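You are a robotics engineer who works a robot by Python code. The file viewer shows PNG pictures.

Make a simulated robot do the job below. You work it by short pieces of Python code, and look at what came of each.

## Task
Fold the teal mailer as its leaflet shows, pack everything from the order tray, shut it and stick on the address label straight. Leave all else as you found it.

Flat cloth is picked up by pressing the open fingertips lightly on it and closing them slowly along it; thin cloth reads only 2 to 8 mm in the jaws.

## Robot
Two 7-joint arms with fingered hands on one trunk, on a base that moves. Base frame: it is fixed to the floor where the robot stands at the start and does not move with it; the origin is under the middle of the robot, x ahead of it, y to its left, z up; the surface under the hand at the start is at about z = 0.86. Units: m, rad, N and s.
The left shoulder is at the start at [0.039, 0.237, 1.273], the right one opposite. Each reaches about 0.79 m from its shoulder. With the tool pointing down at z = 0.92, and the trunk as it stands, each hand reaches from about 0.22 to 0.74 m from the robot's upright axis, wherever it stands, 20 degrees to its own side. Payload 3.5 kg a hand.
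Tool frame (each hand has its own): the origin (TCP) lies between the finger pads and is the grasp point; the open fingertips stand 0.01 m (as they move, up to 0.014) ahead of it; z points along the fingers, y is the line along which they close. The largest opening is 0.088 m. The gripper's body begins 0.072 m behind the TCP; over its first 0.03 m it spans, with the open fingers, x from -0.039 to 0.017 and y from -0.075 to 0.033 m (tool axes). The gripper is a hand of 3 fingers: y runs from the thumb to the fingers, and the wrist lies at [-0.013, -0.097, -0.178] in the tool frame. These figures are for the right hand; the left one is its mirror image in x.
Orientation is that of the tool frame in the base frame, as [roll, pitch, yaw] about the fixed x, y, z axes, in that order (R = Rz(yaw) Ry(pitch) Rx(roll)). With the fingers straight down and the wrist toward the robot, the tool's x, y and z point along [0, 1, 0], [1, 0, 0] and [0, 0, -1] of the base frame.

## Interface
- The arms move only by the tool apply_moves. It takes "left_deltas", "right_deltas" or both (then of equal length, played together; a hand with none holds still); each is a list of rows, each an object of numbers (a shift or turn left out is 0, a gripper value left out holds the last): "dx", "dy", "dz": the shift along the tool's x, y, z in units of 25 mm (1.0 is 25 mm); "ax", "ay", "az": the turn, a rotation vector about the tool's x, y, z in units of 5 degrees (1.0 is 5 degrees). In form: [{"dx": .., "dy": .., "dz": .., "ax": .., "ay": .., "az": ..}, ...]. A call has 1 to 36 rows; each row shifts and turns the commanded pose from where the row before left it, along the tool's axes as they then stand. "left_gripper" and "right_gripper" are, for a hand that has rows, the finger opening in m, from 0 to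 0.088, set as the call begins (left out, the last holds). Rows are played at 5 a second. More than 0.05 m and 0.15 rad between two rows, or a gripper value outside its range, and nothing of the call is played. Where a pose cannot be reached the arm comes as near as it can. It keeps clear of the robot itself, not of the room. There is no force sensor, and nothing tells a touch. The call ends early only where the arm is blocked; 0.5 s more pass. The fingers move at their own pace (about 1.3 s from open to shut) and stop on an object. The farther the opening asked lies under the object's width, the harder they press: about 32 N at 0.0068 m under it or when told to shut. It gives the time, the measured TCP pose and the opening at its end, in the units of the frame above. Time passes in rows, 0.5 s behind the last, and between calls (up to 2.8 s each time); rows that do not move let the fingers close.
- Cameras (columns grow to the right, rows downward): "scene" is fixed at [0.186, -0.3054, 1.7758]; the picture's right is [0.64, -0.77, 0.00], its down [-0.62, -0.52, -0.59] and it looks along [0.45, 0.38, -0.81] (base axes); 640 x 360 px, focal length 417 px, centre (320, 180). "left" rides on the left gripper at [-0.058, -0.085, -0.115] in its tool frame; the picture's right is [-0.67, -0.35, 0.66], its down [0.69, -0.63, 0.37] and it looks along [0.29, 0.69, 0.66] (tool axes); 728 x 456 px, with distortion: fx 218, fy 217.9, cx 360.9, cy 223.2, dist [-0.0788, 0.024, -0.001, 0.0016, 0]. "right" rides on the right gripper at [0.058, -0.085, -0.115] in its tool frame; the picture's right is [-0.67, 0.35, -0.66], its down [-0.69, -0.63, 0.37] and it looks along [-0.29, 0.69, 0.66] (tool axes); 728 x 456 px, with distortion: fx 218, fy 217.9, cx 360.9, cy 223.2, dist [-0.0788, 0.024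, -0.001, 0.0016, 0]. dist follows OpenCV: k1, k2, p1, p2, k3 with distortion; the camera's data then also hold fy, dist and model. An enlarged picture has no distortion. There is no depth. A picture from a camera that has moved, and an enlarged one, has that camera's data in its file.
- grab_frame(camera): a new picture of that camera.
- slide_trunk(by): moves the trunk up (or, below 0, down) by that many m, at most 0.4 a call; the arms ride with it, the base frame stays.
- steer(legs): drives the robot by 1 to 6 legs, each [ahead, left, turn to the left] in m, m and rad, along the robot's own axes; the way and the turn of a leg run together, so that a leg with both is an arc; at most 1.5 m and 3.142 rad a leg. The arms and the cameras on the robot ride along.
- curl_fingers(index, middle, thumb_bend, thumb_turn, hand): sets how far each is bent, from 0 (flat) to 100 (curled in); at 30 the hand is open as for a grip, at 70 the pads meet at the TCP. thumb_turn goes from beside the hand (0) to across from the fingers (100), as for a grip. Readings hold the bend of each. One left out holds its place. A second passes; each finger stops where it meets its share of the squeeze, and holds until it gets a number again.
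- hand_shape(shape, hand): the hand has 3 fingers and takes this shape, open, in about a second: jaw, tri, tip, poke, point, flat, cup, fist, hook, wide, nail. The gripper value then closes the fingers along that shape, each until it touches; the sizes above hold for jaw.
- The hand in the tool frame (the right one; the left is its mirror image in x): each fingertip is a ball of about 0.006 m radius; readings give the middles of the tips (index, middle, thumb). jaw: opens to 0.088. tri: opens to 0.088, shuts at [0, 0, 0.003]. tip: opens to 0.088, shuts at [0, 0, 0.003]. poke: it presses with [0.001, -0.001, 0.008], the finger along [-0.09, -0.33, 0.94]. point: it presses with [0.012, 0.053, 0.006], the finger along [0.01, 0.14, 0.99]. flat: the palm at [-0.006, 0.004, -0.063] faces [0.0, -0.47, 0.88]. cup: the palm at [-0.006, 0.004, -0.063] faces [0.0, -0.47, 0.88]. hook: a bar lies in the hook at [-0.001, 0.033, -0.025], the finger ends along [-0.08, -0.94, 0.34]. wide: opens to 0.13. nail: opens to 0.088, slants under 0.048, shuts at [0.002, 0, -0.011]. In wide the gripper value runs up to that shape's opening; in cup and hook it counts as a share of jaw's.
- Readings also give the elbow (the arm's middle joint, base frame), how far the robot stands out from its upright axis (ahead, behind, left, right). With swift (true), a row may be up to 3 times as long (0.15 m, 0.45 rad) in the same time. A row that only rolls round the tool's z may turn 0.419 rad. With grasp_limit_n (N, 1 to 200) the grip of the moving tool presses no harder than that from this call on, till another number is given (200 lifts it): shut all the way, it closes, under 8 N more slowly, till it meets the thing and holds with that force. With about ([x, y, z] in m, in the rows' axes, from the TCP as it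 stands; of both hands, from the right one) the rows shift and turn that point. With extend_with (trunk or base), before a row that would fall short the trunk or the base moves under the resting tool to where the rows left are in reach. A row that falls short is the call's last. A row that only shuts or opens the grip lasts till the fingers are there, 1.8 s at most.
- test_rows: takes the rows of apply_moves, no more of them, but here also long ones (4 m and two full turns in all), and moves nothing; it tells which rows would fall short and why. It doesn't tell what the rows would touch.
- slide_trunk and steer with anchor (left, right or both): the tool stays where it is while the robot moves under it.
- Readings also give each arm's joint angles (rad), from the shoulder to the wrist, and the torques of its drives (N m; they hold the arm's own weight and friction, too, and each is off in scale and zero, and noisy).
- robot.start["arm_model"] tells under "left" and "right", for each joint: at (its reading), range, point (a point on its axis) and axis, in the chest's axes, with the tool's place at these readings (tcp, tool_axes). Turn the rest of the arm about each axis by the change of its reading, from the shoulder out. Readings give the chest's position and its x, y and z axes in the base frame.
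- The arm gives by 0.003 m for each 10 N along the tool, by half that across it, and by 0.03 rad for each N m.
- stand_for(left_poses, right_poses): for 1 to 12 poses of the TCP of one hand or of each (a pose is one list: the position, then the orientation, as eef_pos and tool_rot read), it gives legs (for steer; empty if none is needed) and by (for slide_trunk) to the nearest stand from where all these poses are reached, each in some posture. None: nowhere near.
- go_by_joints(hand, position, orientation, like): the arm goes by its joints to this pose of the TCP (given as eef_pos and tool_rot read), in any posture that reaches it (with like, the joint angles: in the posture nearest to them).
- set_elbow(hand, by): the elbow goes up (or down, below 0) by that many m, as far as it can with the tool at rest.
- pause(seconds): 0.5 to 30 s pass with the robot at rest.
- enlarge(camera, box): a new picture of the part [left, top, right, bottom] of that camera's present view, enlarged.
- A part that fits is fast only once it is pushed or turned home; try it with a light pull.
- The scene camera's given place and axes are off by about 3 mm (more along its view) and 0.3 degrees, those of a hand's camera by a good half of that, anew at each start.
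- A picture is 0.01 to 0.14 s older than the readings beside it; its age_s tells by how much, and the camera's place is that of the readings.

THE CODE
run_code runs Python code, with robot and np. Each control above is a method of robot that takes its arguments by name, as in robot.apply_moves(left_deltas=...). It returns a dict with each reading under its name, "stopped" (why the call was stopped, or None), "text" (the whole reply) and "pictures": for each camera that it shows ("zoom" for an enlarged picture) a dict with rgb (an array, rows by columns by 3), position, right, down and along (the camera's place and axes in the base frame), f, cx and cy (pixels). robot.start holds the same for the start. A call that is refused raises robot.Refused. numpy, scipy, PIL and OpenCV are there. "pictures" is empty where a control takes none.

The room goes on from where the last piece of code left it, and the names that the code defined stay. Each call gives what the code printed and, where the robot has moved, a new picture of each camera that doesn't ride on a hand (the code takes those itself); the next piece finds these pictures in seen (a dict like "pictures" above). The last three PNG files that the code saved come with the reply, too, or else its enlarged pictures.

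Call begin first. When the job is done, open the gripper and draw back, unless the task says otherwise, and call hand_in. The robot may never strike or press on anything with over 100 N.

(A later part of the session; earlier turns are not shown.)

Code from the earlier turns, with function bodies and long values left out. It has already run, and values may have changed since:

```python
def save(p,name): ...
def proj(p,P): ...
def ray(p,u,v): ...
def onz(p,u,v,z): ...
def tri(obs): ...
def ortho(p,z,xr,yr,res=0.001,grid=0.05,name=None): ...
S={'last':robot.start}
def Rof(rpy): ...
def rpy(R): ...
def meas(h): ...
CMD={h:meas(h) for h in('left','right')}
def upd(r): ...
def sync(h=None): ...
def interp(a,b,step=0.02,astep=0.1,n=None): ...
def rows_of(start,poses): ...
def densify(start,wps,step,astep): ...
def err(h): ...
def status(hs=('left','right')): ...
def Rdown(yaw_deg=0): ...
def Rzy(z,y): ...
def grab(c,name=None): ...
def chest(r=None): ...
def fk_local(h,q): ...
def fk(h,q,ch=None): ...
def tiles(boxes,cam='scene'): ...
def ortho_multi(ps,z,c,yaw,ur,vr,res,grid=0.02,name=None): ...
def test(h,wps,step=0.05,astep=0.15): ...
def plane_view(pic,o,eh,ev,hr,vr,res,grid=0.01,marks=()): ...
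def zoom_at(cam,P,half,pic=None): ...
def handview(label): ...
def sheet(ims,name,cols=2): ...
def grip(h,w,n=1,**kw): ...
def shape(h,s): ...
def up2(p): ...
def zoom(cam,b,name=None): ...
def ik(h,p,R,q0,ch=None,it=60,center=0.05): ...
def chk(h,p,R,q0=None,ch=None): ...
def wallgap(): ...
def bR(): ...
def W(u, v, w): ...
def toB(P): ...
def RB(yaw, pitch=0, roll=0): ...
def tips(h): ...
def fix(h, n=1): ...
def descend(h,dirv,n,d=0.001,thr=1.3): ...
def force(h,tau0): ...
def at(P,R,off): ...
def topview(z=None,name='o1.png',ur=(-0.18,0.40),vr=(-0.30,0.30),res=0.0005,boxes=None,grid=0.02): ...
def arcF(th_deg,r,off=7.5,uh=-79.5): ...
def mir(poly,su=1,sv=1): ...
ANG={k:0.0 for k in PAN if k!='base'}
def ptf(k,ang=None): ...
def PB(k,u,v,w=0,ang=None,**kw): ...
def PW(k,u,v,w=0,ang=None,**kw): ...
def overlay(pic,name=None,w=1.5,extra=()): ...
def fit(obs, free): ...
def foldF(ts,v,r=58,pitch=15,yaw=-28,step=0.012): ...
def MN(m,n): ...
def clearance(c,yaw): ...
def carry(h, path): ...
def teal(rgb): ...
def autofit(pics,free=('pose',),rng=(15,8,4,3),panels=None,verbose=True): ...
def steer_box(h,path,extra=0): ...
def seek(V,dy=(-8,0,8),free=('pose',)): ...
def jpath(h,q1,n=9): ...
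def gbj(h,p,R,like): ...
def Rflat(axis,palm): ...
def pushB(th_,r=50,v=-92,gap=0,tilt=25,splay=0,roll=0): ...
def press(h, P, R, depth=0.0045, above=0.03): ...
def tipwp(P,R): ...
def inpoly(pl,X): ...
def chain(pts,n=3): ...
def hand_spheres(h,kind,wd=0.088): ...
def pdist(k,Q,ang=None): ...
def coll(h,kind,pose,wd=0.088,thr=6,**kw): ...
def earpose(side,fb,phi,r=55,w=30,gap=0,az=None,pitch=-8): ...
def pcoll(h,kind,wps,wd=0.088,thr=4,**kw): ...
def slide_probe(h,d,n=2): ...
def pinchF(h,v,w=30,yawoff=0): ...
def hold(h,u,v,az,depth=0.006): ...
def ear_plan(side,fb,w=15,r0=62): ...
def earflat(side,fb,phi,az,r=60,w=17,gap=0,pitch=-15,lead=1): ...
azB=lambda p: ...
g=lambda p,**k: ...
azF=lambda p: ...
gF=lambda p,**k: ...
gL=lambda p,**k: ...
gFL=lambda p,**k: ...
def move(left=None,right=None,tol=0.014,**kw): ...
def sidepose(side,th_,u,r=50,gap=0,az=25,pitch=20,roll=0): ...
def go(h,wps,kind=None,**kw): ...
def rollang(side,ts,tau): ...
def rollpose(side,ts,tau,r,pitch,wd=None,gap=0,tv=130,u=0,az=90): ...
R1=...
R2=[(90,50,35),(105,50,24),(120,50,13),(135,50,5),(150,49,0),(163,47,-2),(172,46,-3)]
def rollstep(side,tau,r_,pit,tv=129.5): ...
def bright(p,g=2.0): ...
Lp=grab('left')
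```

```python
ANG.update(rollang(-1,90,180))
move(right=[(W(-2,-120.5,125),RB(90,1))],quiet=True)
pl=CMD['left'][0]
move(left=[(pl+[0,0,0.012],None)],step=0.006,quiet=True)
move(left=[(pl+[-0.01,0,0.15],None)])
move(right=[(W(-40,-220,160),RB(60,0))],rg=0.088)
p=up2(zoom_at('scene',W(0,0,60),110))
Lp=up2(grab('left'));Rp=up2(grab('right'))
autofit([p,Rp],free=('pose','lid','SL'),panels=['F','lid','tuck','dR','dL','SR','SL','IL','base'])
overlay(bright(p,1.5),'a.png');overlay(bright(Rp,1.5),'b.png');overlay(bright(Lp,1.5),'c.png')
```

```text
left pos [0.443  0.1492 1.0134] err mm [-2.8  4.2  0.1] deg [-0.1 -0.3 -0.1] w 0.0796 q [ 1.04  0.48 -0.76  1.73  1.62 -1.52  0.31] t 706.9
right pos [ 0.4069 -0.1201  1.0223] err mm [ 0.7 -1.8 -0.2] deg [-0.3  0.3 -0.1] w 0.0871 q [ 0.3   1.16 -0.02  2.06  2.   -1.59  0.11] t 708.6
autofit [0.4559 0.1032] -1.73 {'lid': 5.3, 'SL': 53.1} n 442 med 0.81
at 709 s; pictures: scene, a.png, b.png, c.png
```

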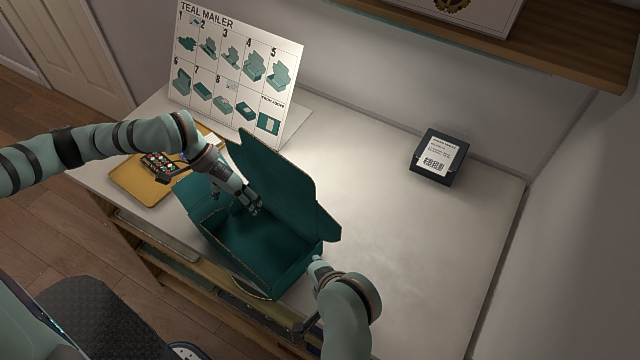

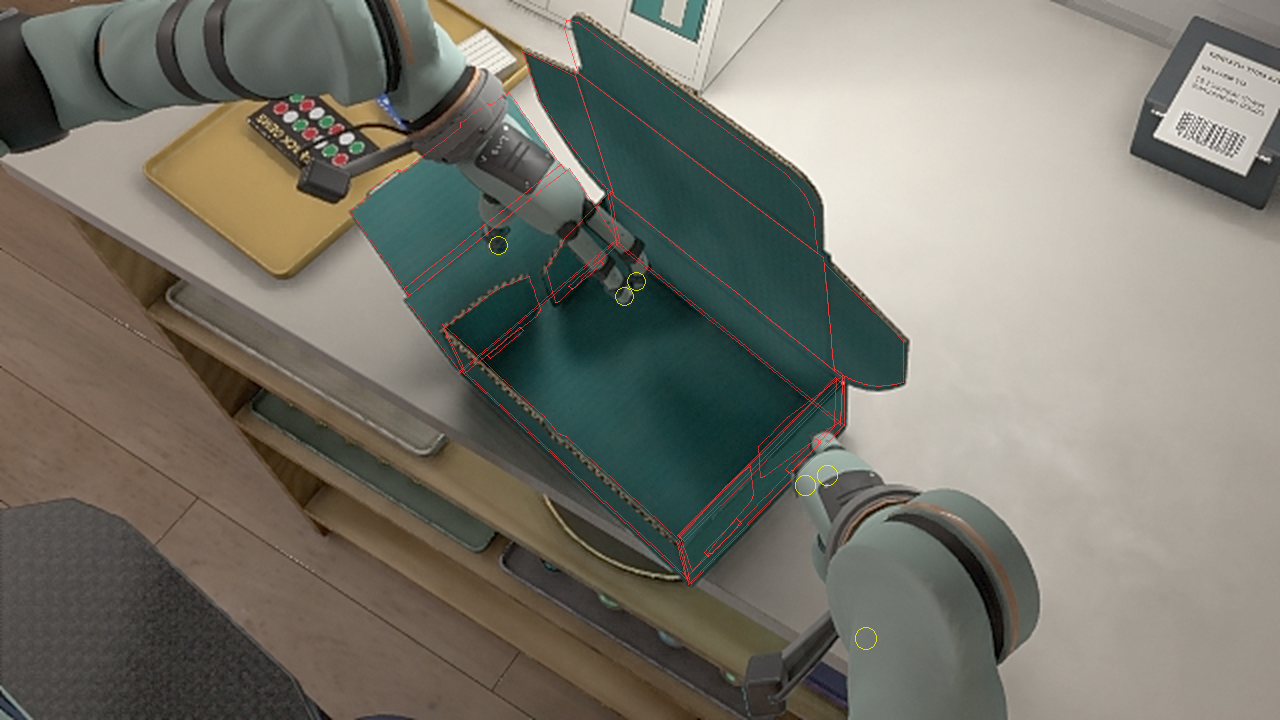

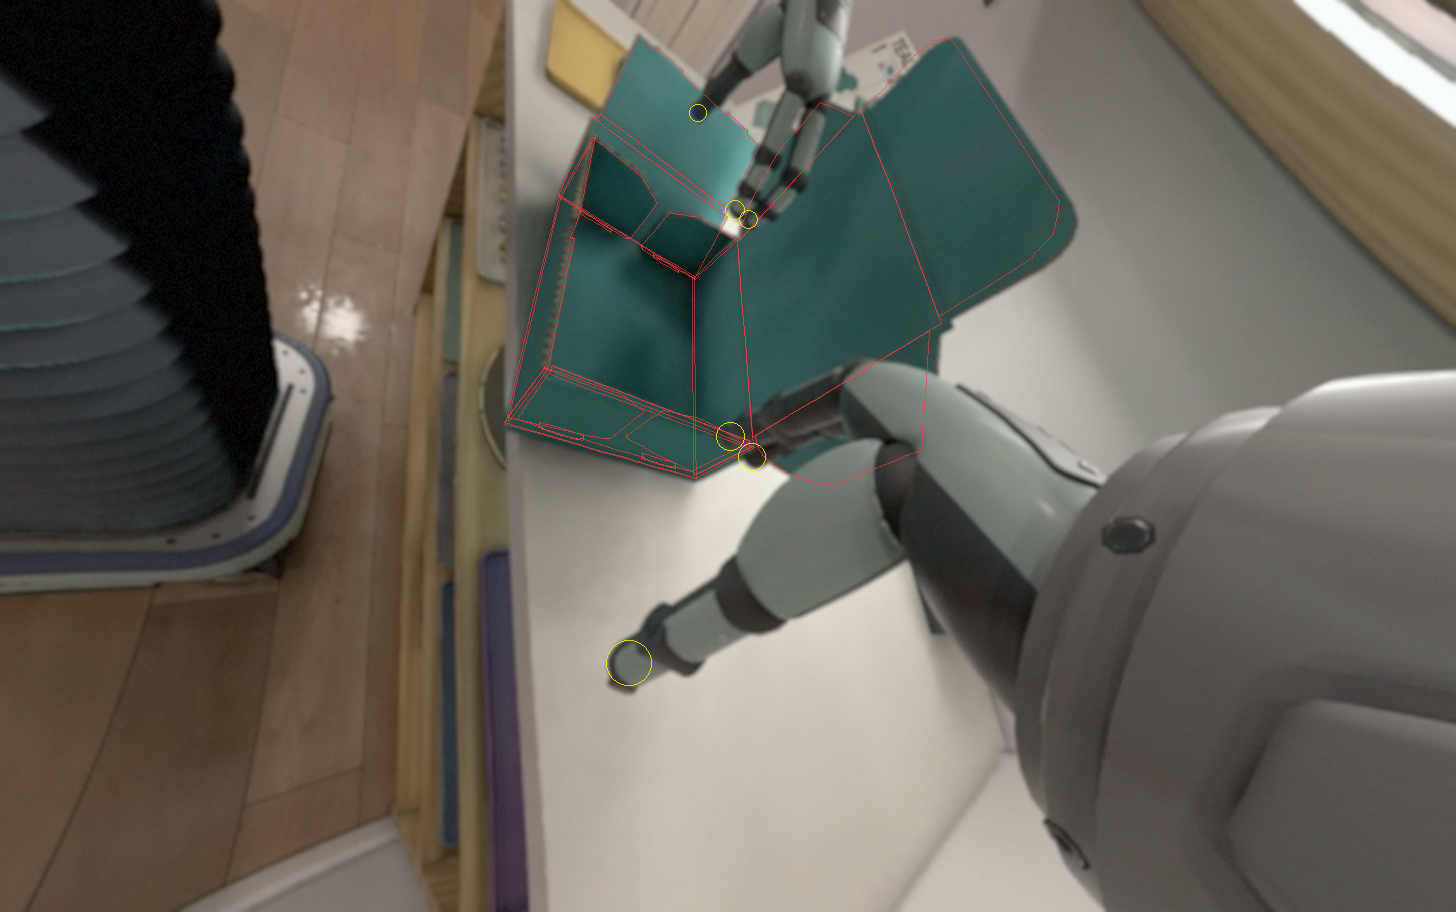

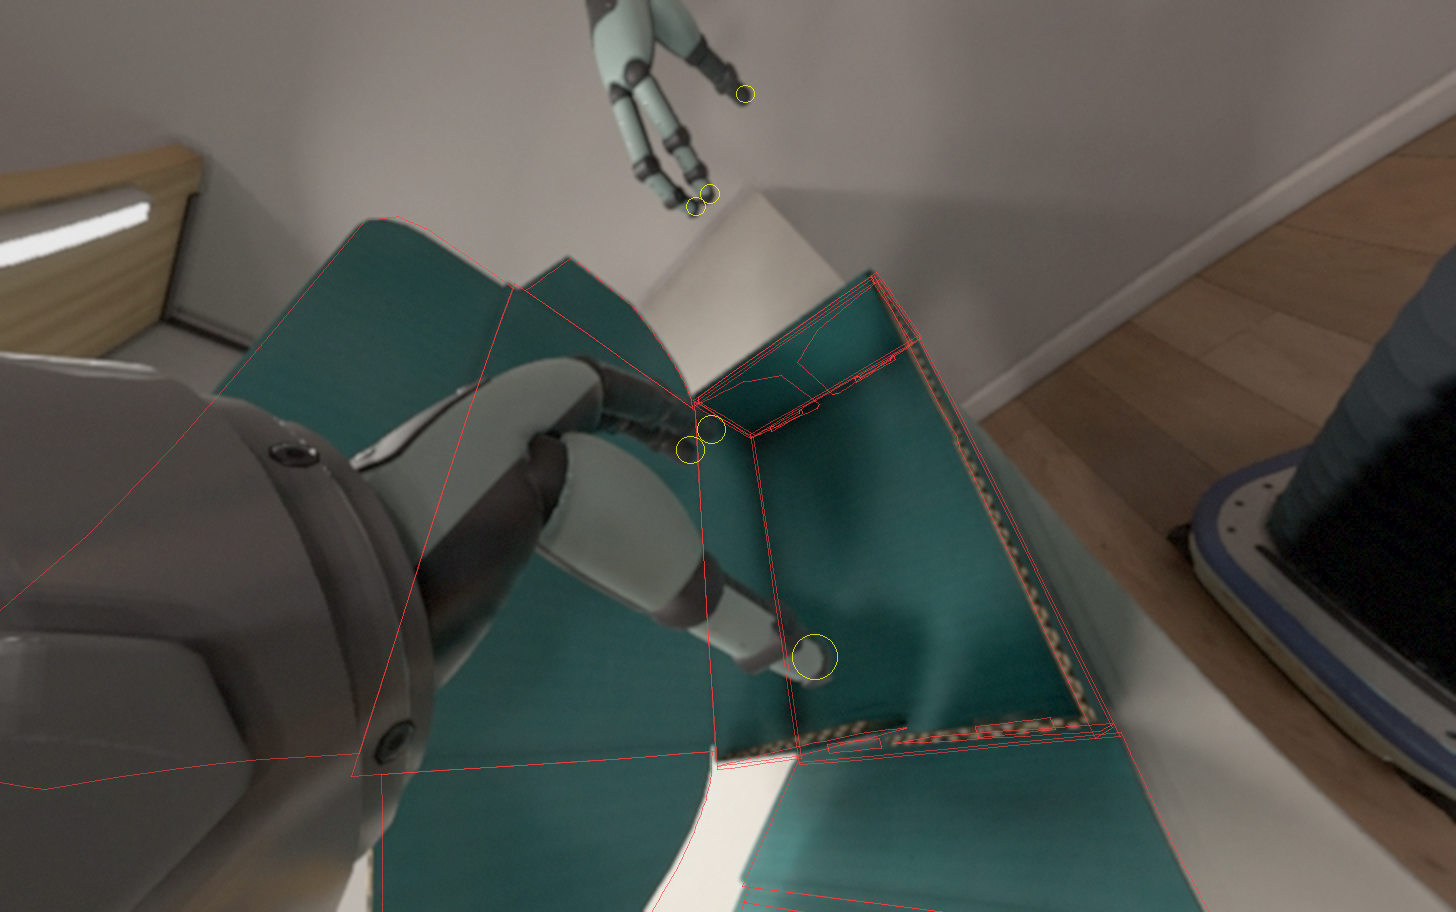

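```python
s=1
app=[rollpose(s,53,0,75,30,.068,gap=55,az=55,u=-70)[0],rollpose(s,53,0,50,45,.068,gap=22,az=70,u=-10)[0],rollpose(s,53,0,50,45,.068,gap=12,az=70)[0]]
seq=[rollpose(s,ts,tau,r_,pit,wd,az=az) for ts,tau,r_,pit,wd,az in R1]+[rollpose(s,90,tau,r_,pit,tv=129.5) for tau,r_,pit in R2]
angs=[rollang(s,a[0],a[1]) for a in R1]+[rollang(s,90,a[0]) for a in R2]
for a in app: print(np.round(toB(a[0])),coll('left','jaw',a,0.068,thr=10))
for (ps,wd),an in zip(seq,angs):
    hs=hand_spheres('left','jaw',wd);low={k:round(((ps[0]+A[:,:3]@ps[1].T/1000)[:,2]-A[:,3]/1000).min()-0.861,3) for k,A in hs.items() if k in('thumb','cam','wrist')}
    print(np.round(toB(ps[0])),round(wd,3),coll('left','jaw',ps,wd,thr=4,**an),low)
pre=[(W(-20,60,215),RB(-65,0)),(W(-60,200,225),RB(-55,15))]
print(toB(CMD['left'][0]));pcoll('left','jaw',pre+app,wd=0.068)
print(test('left',pre+app+[a[0] for a in seq]))
```

```text
[-92. 294.  68.] []
[-22. 252.  60.] []
[-12. 244.  66.] []
[-12. 237.  71.] 0.068 ['index-IL:-1', 'middle-IL:-2'] {'wrist': np.float64(0.079), 'cam': np.float64(0.075), 'thumb': np.float64(0.037)}
[-11. 202.  92.] 0.068 ['index-IL:-1', 'middle-IL:2'] {'wrist': np.float64(0.094), 'cam': np.float64(0.091), 'thumb': np.float64(0.057)}
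[ -9. 158. 102.] 0.068 ['index-IL:-1', 'middle-IL:2'] {'wrist': np.float64(0.1), 'cam': np.float64(0.098), 'thumb': np.float64(0.066)}
[ -6. 140. 101.] 0.068 ['index-IL:-0', 'middle-IL:1'] {'wrist': np.float64(0.096), 'cam': np.float64(0.095), 'thumb': np.float64(0.065)}
[ -3. 122.  94.] 0.068 ['index-IL:0', 'middle-IL:0'] {'wrist': np.float64(0.085), 'cam': np.float64(0.085), 'thumb': np.float64(0.057)}
[ -2. 108.  81.] 0.068 ['index-IL:0', 'middle-IL:-0', 'thumb-SL:1'] {'wrist': np.float64(0.069), 'cam': np.float64(0.07), 'thumb': np.float64(0.044)}
[ -2. 104.  73.] 0.068 ['index-IL:-0', 'middle-IL:0', 'thumb-SL:1'] {'wrist': np.float64(0.084), 'cam': np.float64(0.079), 'thumb': np.float64(0.039)}
[ -2. 101.  66.] 0.063 ['index-IL:-0', 'middle-IL:0', 'thumb-SL:0'] {'wrist': np.float64(0.104), 'cam': np.float64(0.094), 'thumb': np.float64(0.039)}
[ -2. 100.  60.] 0.056 ['index-IL:-0', 'middle-IL:-0', 'thumb-SL:-0'] {'wrist': np.float64(0.127), 'cam': np.float64(0.113), 'thumb': np.float64(0.04)}
[ -2. 101.  54.] 0.049 ['index-IL:-0', 'middle-IL:0', 'thumb-SL:-0'] {'wrist': np.float64(0.146), 'cam': np.float64(0.129), 'thumb': np.float64(0.041)}
[ -2. 103.  46.] 0.041 ['index-IL:-0', 'middle-IL:0', 'thumb-SL:-0', 'thumb-spL:3'] {'wrist': np.float64(0.154), 'cam': np.float64(0.136), 'thumb': np.float64(0.037)}
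[ -2. 108.  39.] 0.032 ['index-IL:-0', 'middle-IL:-0', 'thumb-SL:-0', 'thumb-spL:3'] {'wrist': np.float64(0.154), 'cam': np.float64(0.136), 'thumb': np.float64(0.032)}
[ -2. 112.  35.] 0.022 ['index-IL:-0', 'middle-IL:-0', 'thumb-SL:-0'] {'wrist': np.float64(0.153), 'cam': np.float64(0.135), 'thumb': np.float64(0.028)}
[ -2. 116.  33.] 0.015 ['index-IL:-0', 'middle-eBL:2', 'middle-IL:0', 'thumb-SL:-0'] {'wrist': np.float64(0.152), 'cam': np.float64(0.134), 'thumb': np.float64(0.026)}
[-11.3964  41.4924 150.8057]
every row is in reach
left fingertips at the last pose, as now bent (base frame): [[0.45, 0.173, 0.891], [0.465, 0.172, 0.89], [0.458, 0.272, 0.896]]
at 711 s; pictures: scene
```

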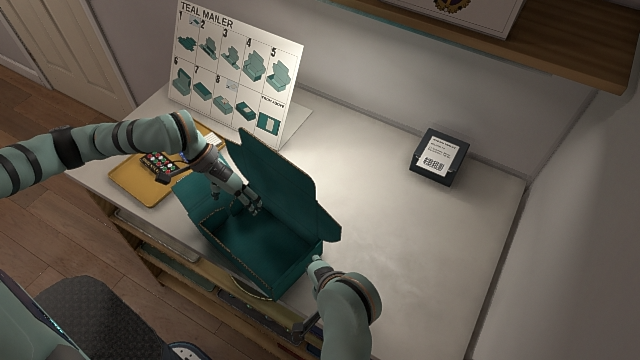

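```python
move(left=pre,lg=0.068,quiet=True)
move(left=app[:1],quiet=True);fix('left')
tauR=hold('right',0,-45,70)
print(wallgap())
move(left=app[1:],step=0.012)
p=up2(zoom_at('scene',W(0,120,60),90));overlay(bright(p,1.5),'a.png')
Rp=up2(grab('right'));overlay(bright(Rp,1.5),'b.png')
```

```text
hold right force [-0.2 -0.4  3.5] tips [[11.6, 1.7, 8.8], [26.1, -1.0, 7.5], [-15.9, -91.7, 7.7]] m [0.479 0.492 0.433] err [0.2 0.3 5.9]
0.1859680974018012
left pos [0.4522 0.3487 0.9302] err mm [1.2 0.8 2.2] deg [-0.4 -0.1  0.1] w 0.0667 q [ 0.34  0.53 -0.11  1.48  2.32 -1.4  -0.98] t 727.1
at 728 s; pictures: scene, a.png, b.png
```

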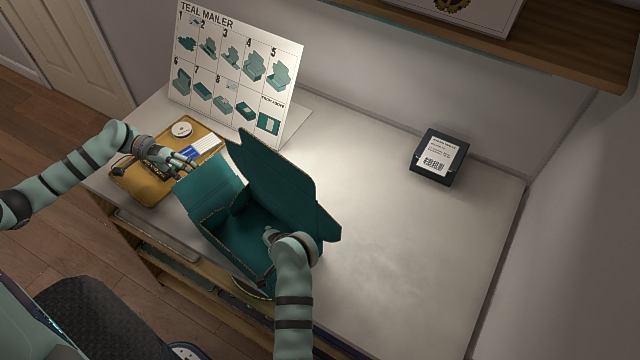

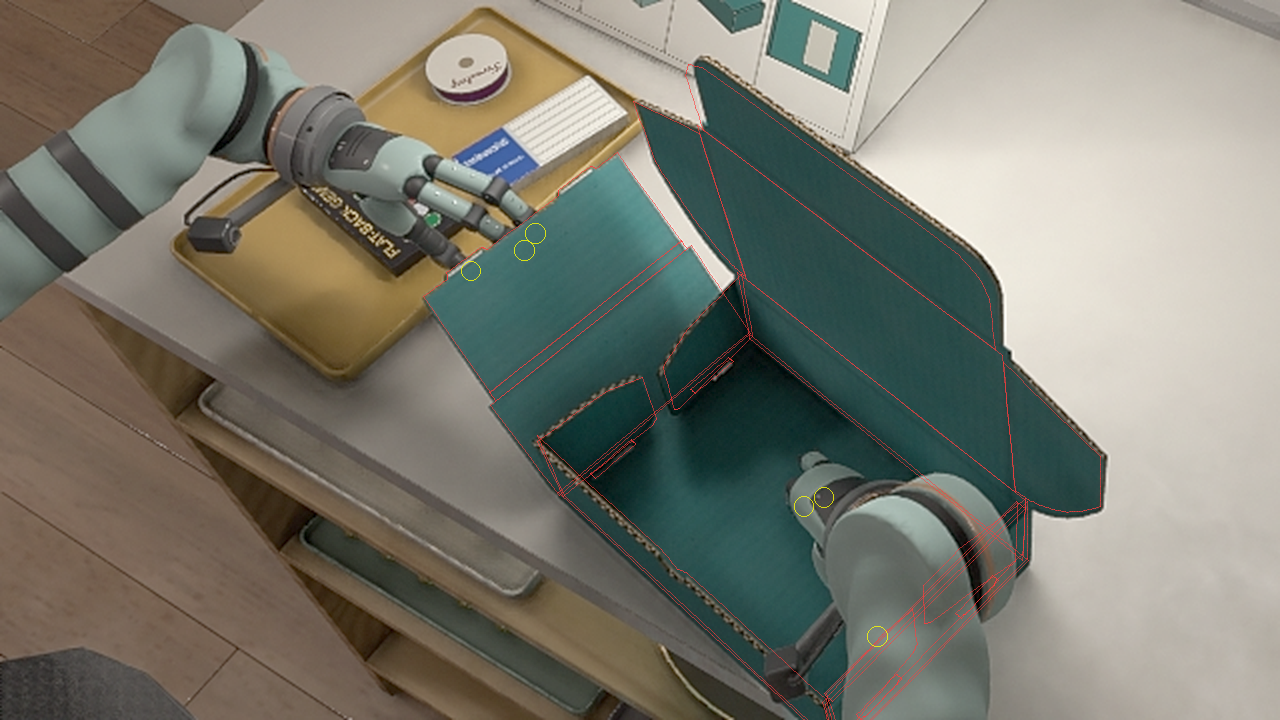

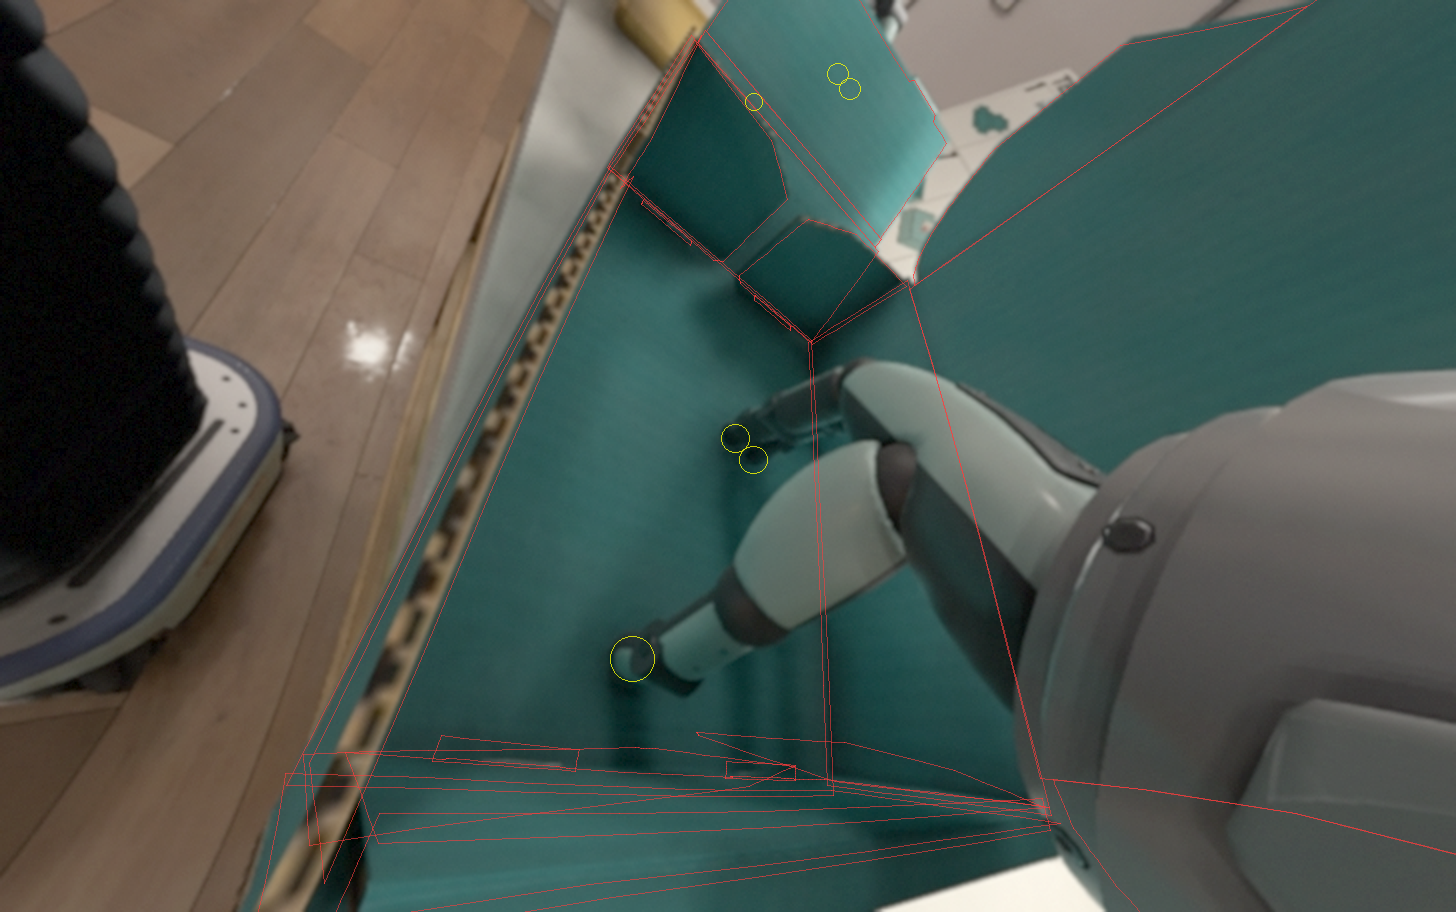

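```python
for (ps,wd),an in list(zip(seq,angs))[:5]:
    move(left=[ps],step=0.008,astep=0.07,quiet=True)
    print(an,np.round(err('left')[0],1),np.round(err('right')[0],1))
ANG.update(angs[4])
p=up2(zoom_at('scene',W(0,80,60),80));overlay(bright(p,1.5),'a.png')
Rp=grab('right');overlay(bright(up2(zoom_at('right',W(0,110,60),110,Rp)),1.5),'b.png')
```

```text
{'SL': 52, 'spL': 0.0, 'IL': 0.0} [-0.4  0.4  1.9] [-0.7 -0.2  4.4]
{'SL': 70, 'spL': 0.0, 'IL': 0.0} [-0.6  3.   2.3] [-0.6 -0.2  4.4]
{'SL': 90, 'spL': 0.0, 'IL': 0.0} [0.4 1.  0.7] [-0.6 -0.1  4.4]
{'SL': 90, 'spL': 10.0, 'IL': 10.0} [1.  1.1 1.5] [-0.6 -0.1  4.5]
{'SL': 90, 'spL': 20.0, 'IL': 20.0} [0.6 1.5 2.9] [-0.5 -0.1  4.4]
at 738 s; pictures: scene, a.png, b.png
```

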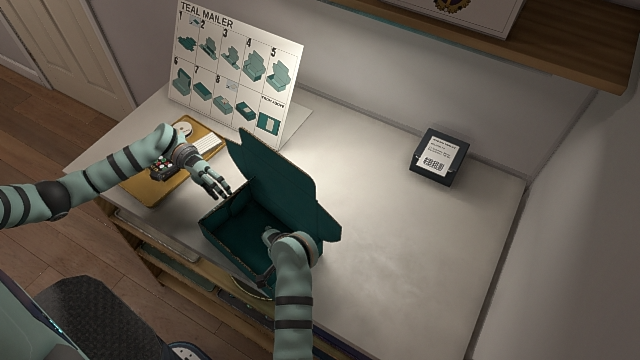

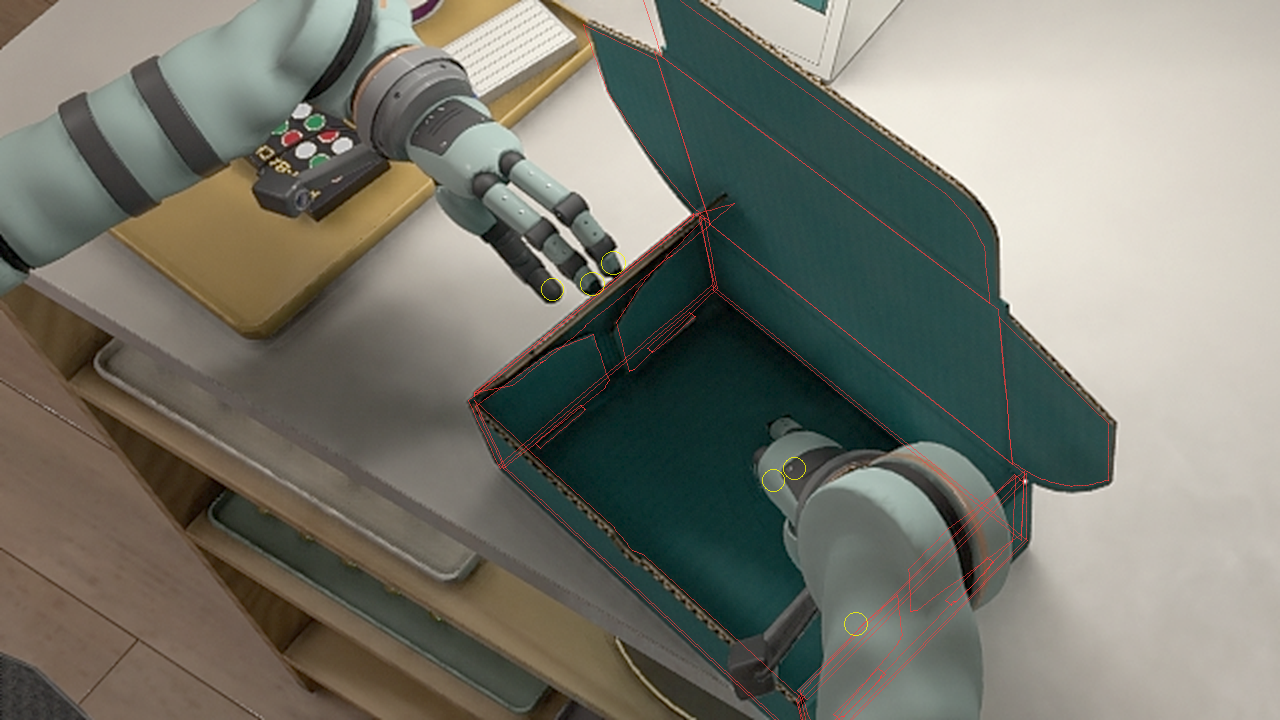

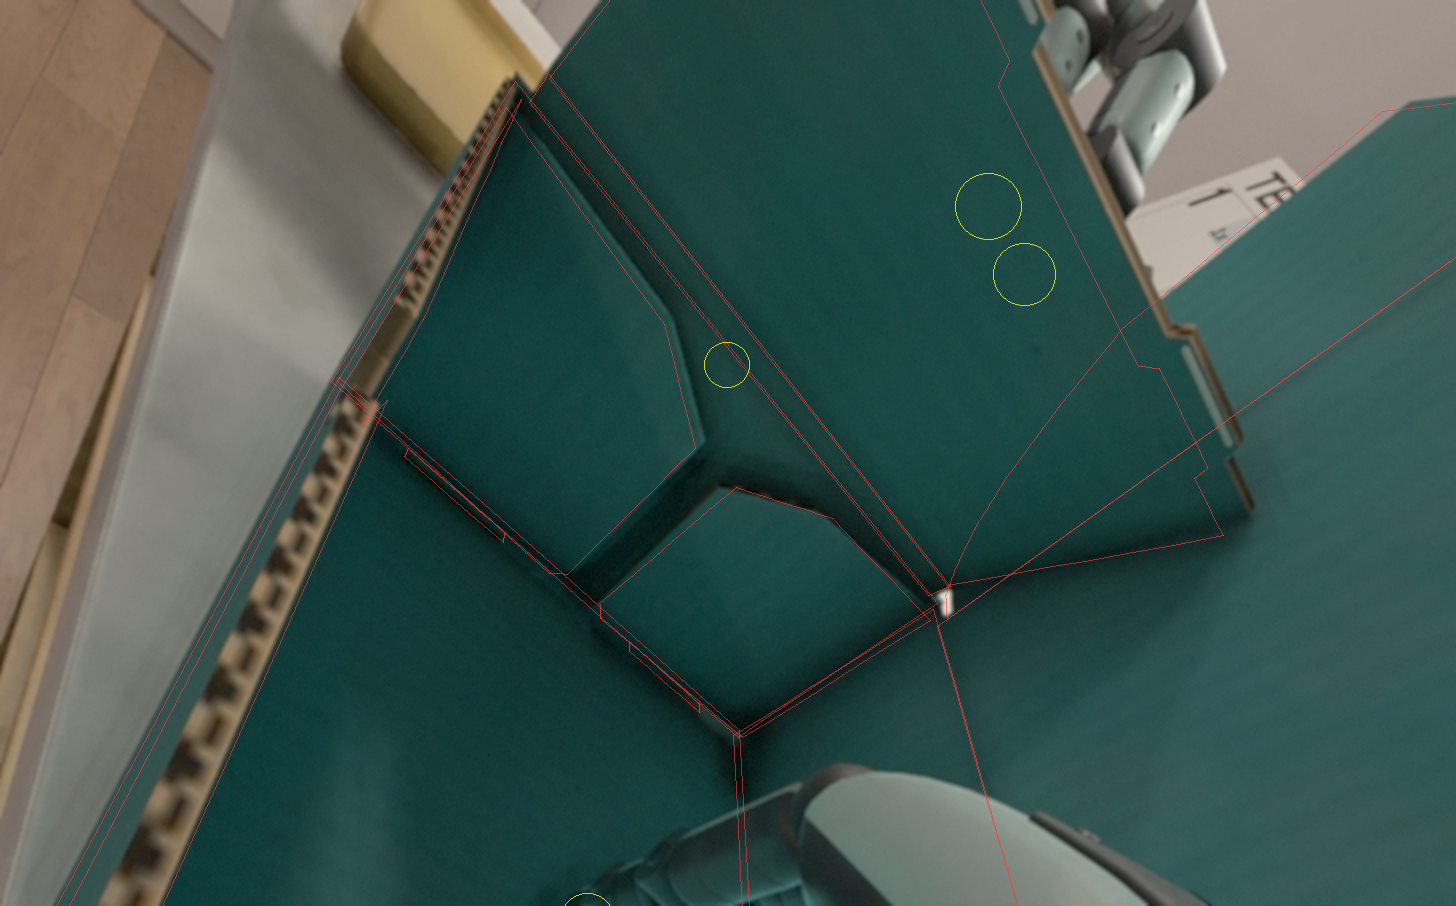

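```python
for (ps,wd),an in list(zip(seq,angs))[5:7]:
    move(left=[ps],step=0.006,astep=0.07,quiet=True)
    print(an,np.round(err('left')[0],1),np.round(err('right')[0],1))
for tau,r_,pit in R2[:2]: rollstep(1,tau,r_,pit)
ANG.update(rollang(1,90,105))
status()
p=up2(zoom_at('scene',W(0,80,60),80));overlay(bright(p,1.5),'a.png')
Rp=grab('right');overlay(bright(up2(zoom_at('right',W(0,90,60),120,Rp)),1.5),'b.png')
```

```text
{'SL': 90, 'spL': 30.0, 'IL': 30.0} [0.5 1.3 2.6] [-0.4 -0.4  4.5]
{'SL': 90, 'spL': 37.5, 'IL': 37.5} [0.9 1.  1.2] [-0.5 -0.7  4.5]
90 0.0626 0.0421 [[-6.3, 78.7, 81.9], [8.8, 76.5, 82.9], [-0.5, 121.7, 52.7]]
105 0.0558 0.0568 [[-6.2, 66.8, 73.2], [7.4, 65.3, 73.6], [-1.6, 129.9, 46.2]]
left pos [0.4576 0.2038 0.9234] err mm [0.7 0.8 0.7] deg [-0.3 -0.2  0.2] w 0.0568 q [ 0.72  0.42 -0.51  1.4   2.04 -1.46 -0.72] t 744.1
right pos [0.456  0.0582 0.8713] err mm [ 1.4 -0.   5.1] deg [-0.5 -0.1  0. ] w 0.0772 q [ 0.51  0.6  -0.48  1.74  1.47 -1.42 -0.1 ] t 744.1
at 745 s; pictures: scene, a.png, b.png
```

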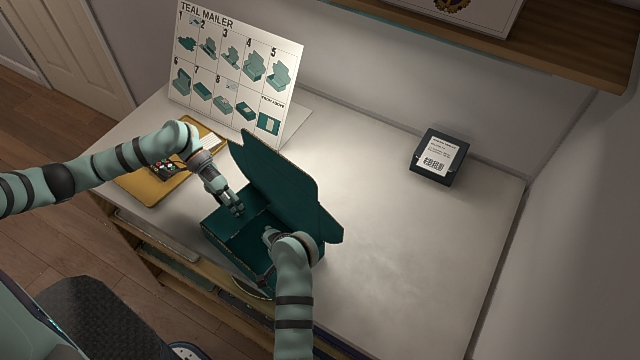

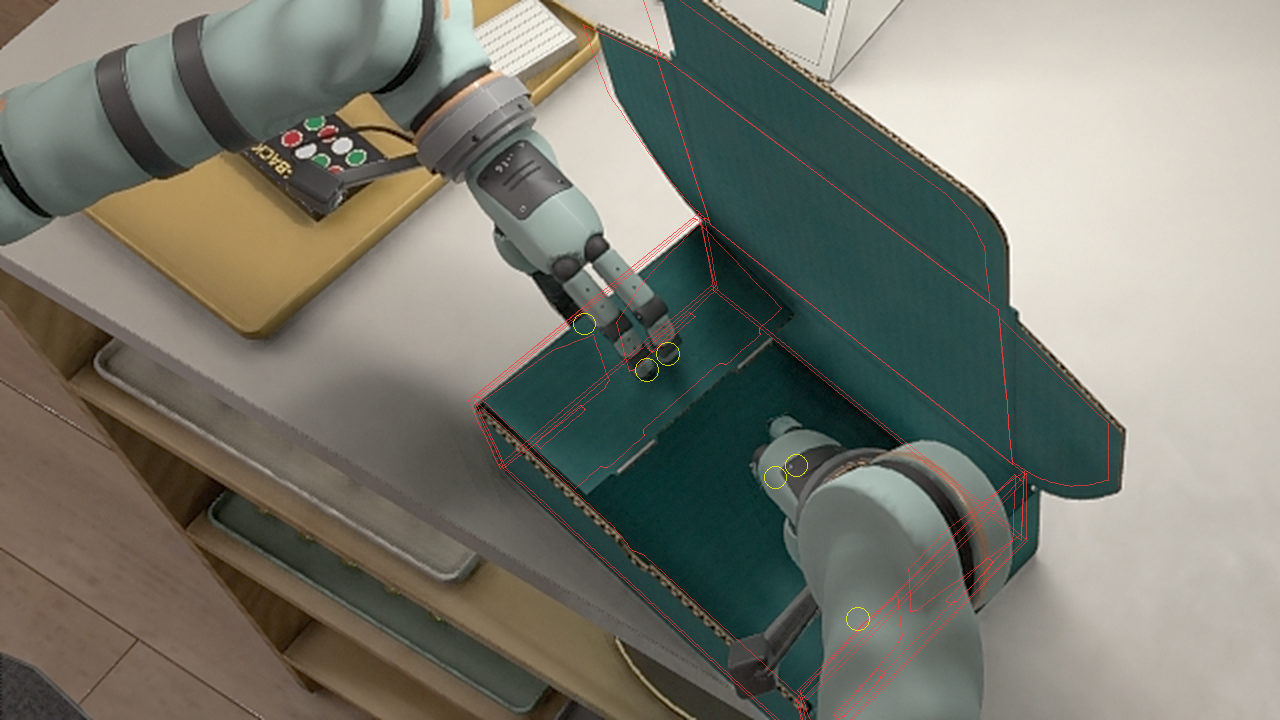

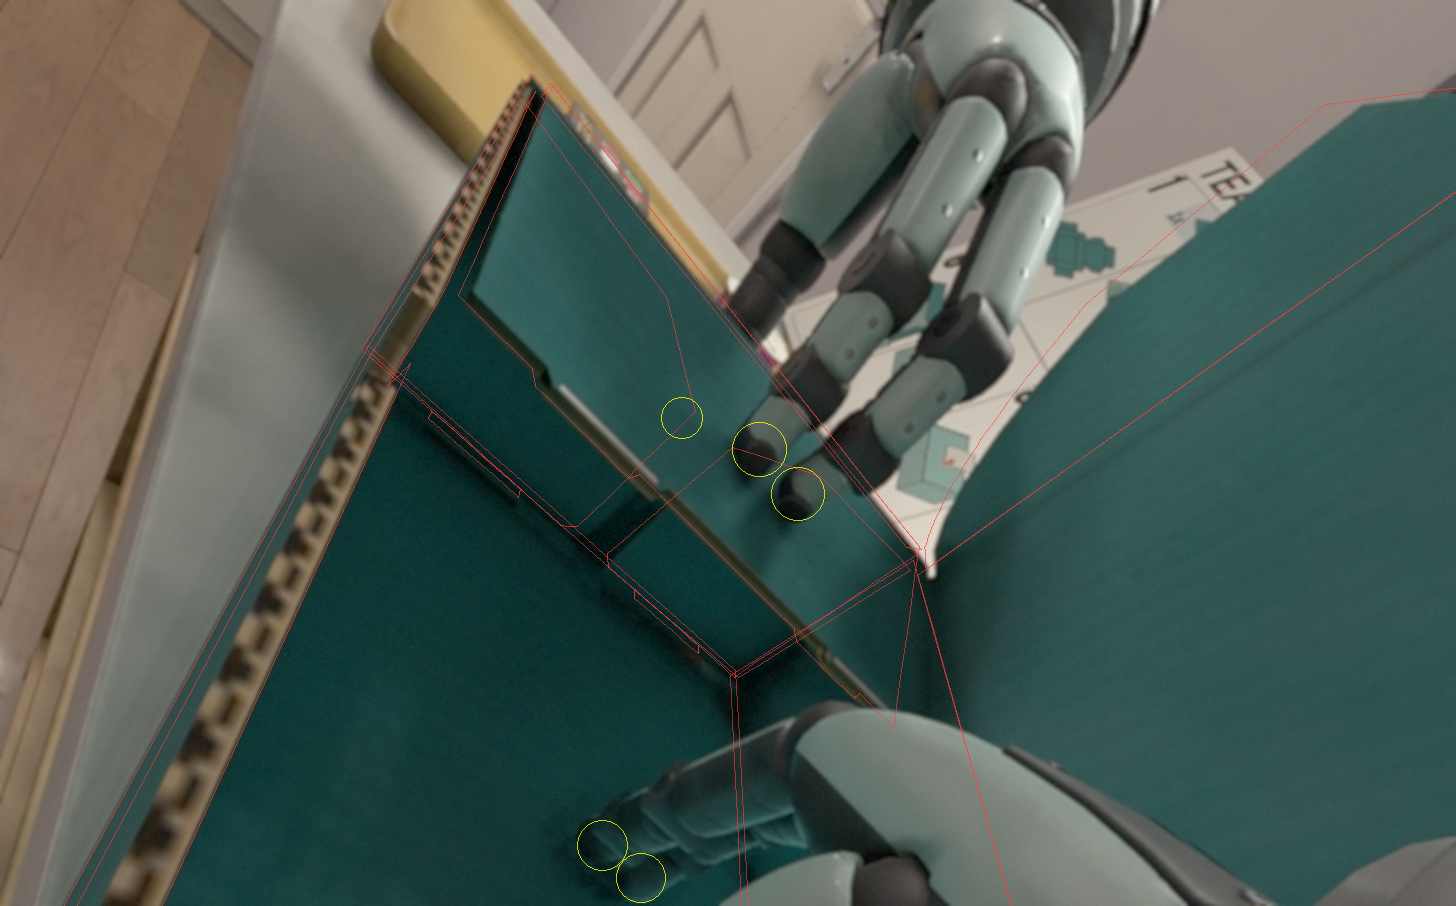

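```python
p=up2(zoom_at('scene',W(0,0,60),110))
ANG.update(rollang(1,90,100))
autofit([p,up2(Rp)],free=('pose','lid'),panels=['F','lid','tuck','dR','dL','SR','SL','base'])
overlay(bright(p,1.5),'a.png');overlay(bright(up2(Rp),1.5),'b.png');print(np.round(toB(tips('left')),1),np.round(toB(tips('right')),1))
```

```text
autofit [0.4563 0.0963] -2.06 {'lid': 5.3} n 236 med 0.72
[[ -7.2  73.7  73.2]
 [  6.4  72.2  73.6]
 [ -3.  136.8  46.2]] [[ 13.3   8.3   7.6]
 [ 26.1   5.3   8. ]
 [-14.3 -82.    6.5]]
at 747 s; pictures: a.png, b.png
```

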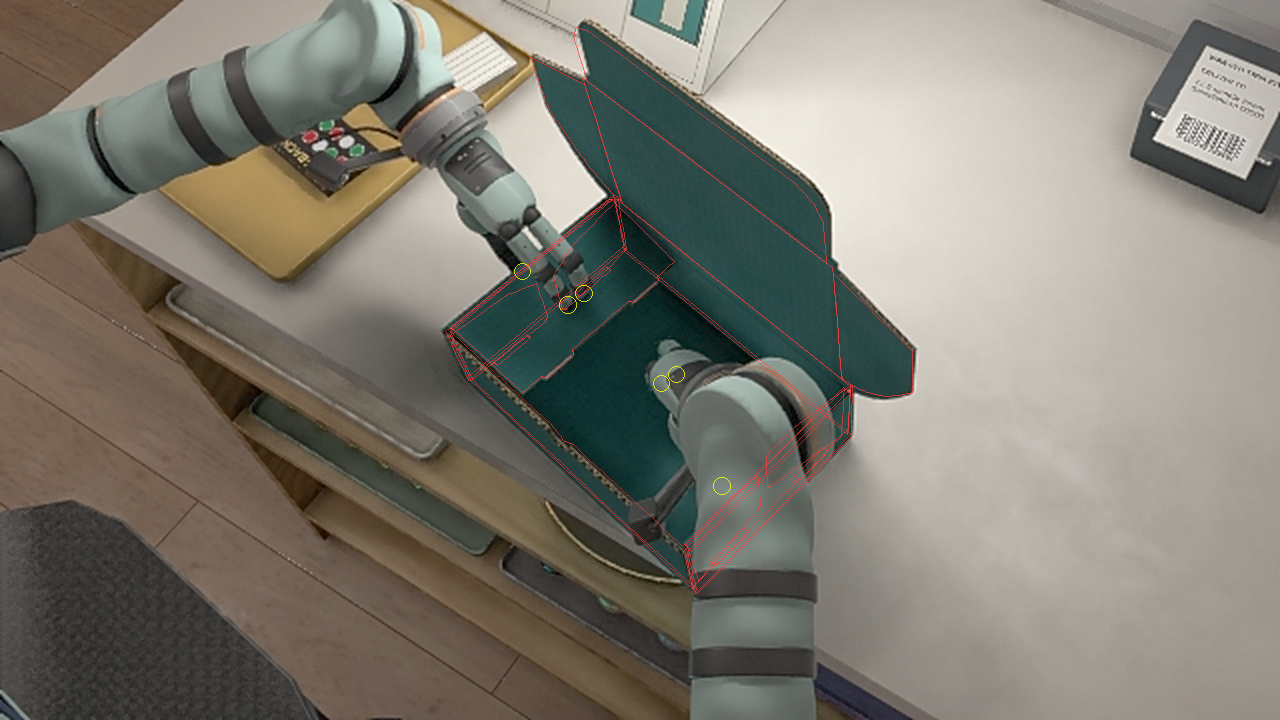

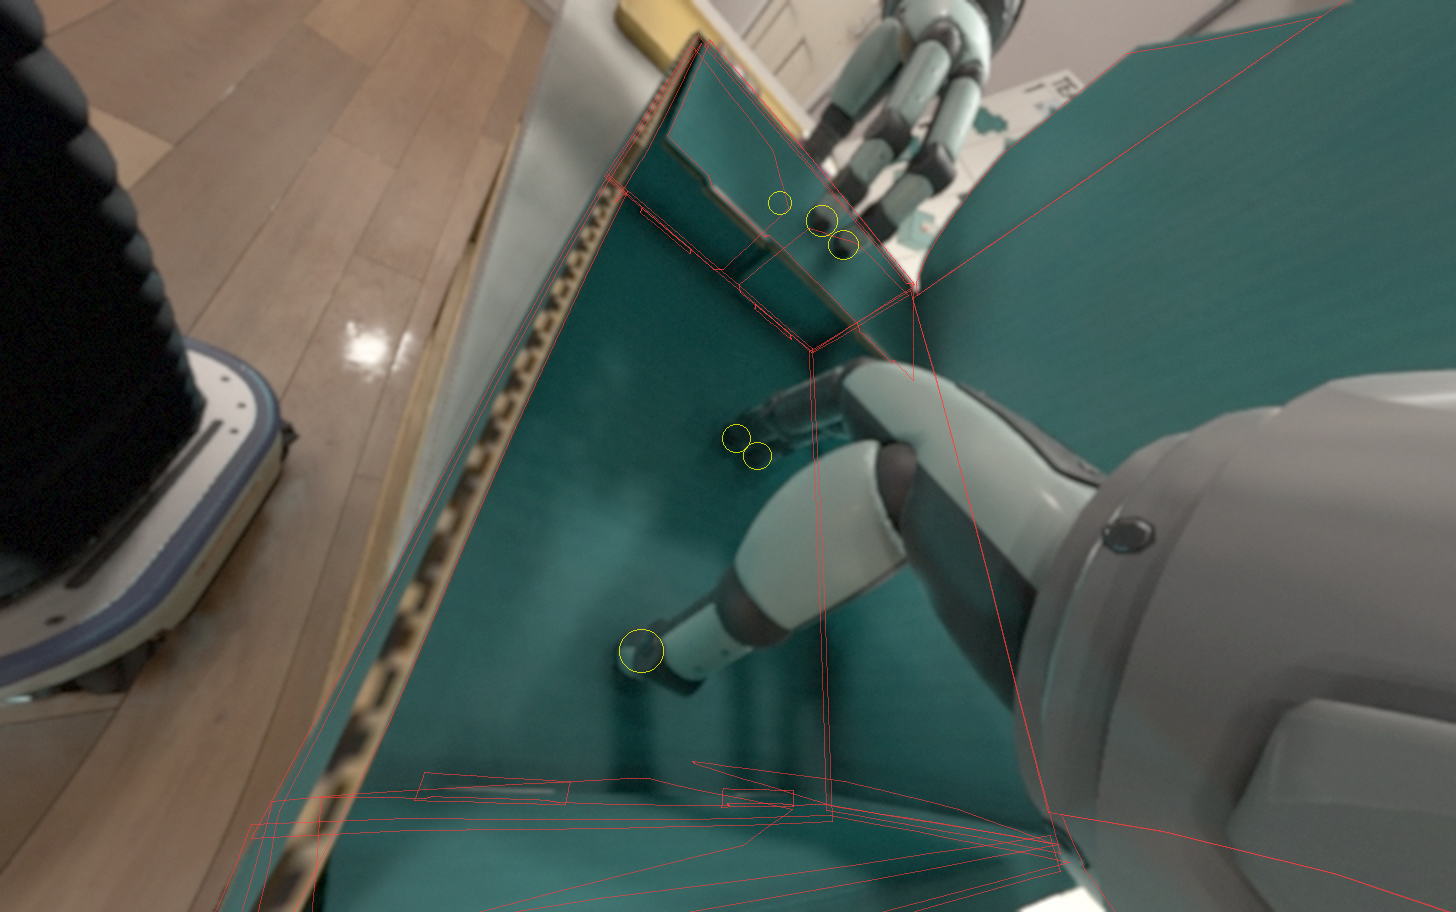

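```python
ps,wd=rollpose(1,90,105,50,24,tv=130.5)
move(left=[ps],step=0.004,quiet=True)
for tau,r_,pit in R2[2:5]: rollstep(1,tau,r_,pit)
ANG.update(rollang(1,90,150))
status()
p=up2(zoom_at('scene',W(0,80,60),60));overlay(bright(p,1.5),'a.png')
Rp=grab('right');save(bright(up2(zoom_at('right',W(0,100,35),90,Rp)),2),'b.png')
```

```text
120 0.0487 0.0435 [[-6.3, 74.8, 57.6], [7.8, 74.4, 59.0], [-1.0, 128.5, 47.0]]
135 0.0414 0.0385 [[-5.7, 79.0, 47.4], [8.2, 78.0, 47.0], [-1.3, 128.7, 42.9]]
150 0.0318 0.0333 [[-4.7, 85.2, 38.0], [9.7, 84.2, 38.1], [0.1, 126.4, 39.0]]
left pos [0.46   0.2026 0.9037] err mm [ 1.8 -1.4  2.2] deg [-0.4  0.   0.2] w 0.0333 q [ 0.9   0.44 -0.74  1.41  1.8  -1.54 -0.4 ] t 753.3
right pos [0.4555 0.0573 0.8721] err mm [ 0.9 -0.9  5.9] deg [-0.5 -0.1  0. ] w 0.077 q [ 0.51  0.6  -0.48  1.74  1.47 -1.42 -0.1 ] t 753.3
at 754 s; pictures: scene, a.png, b.png
```

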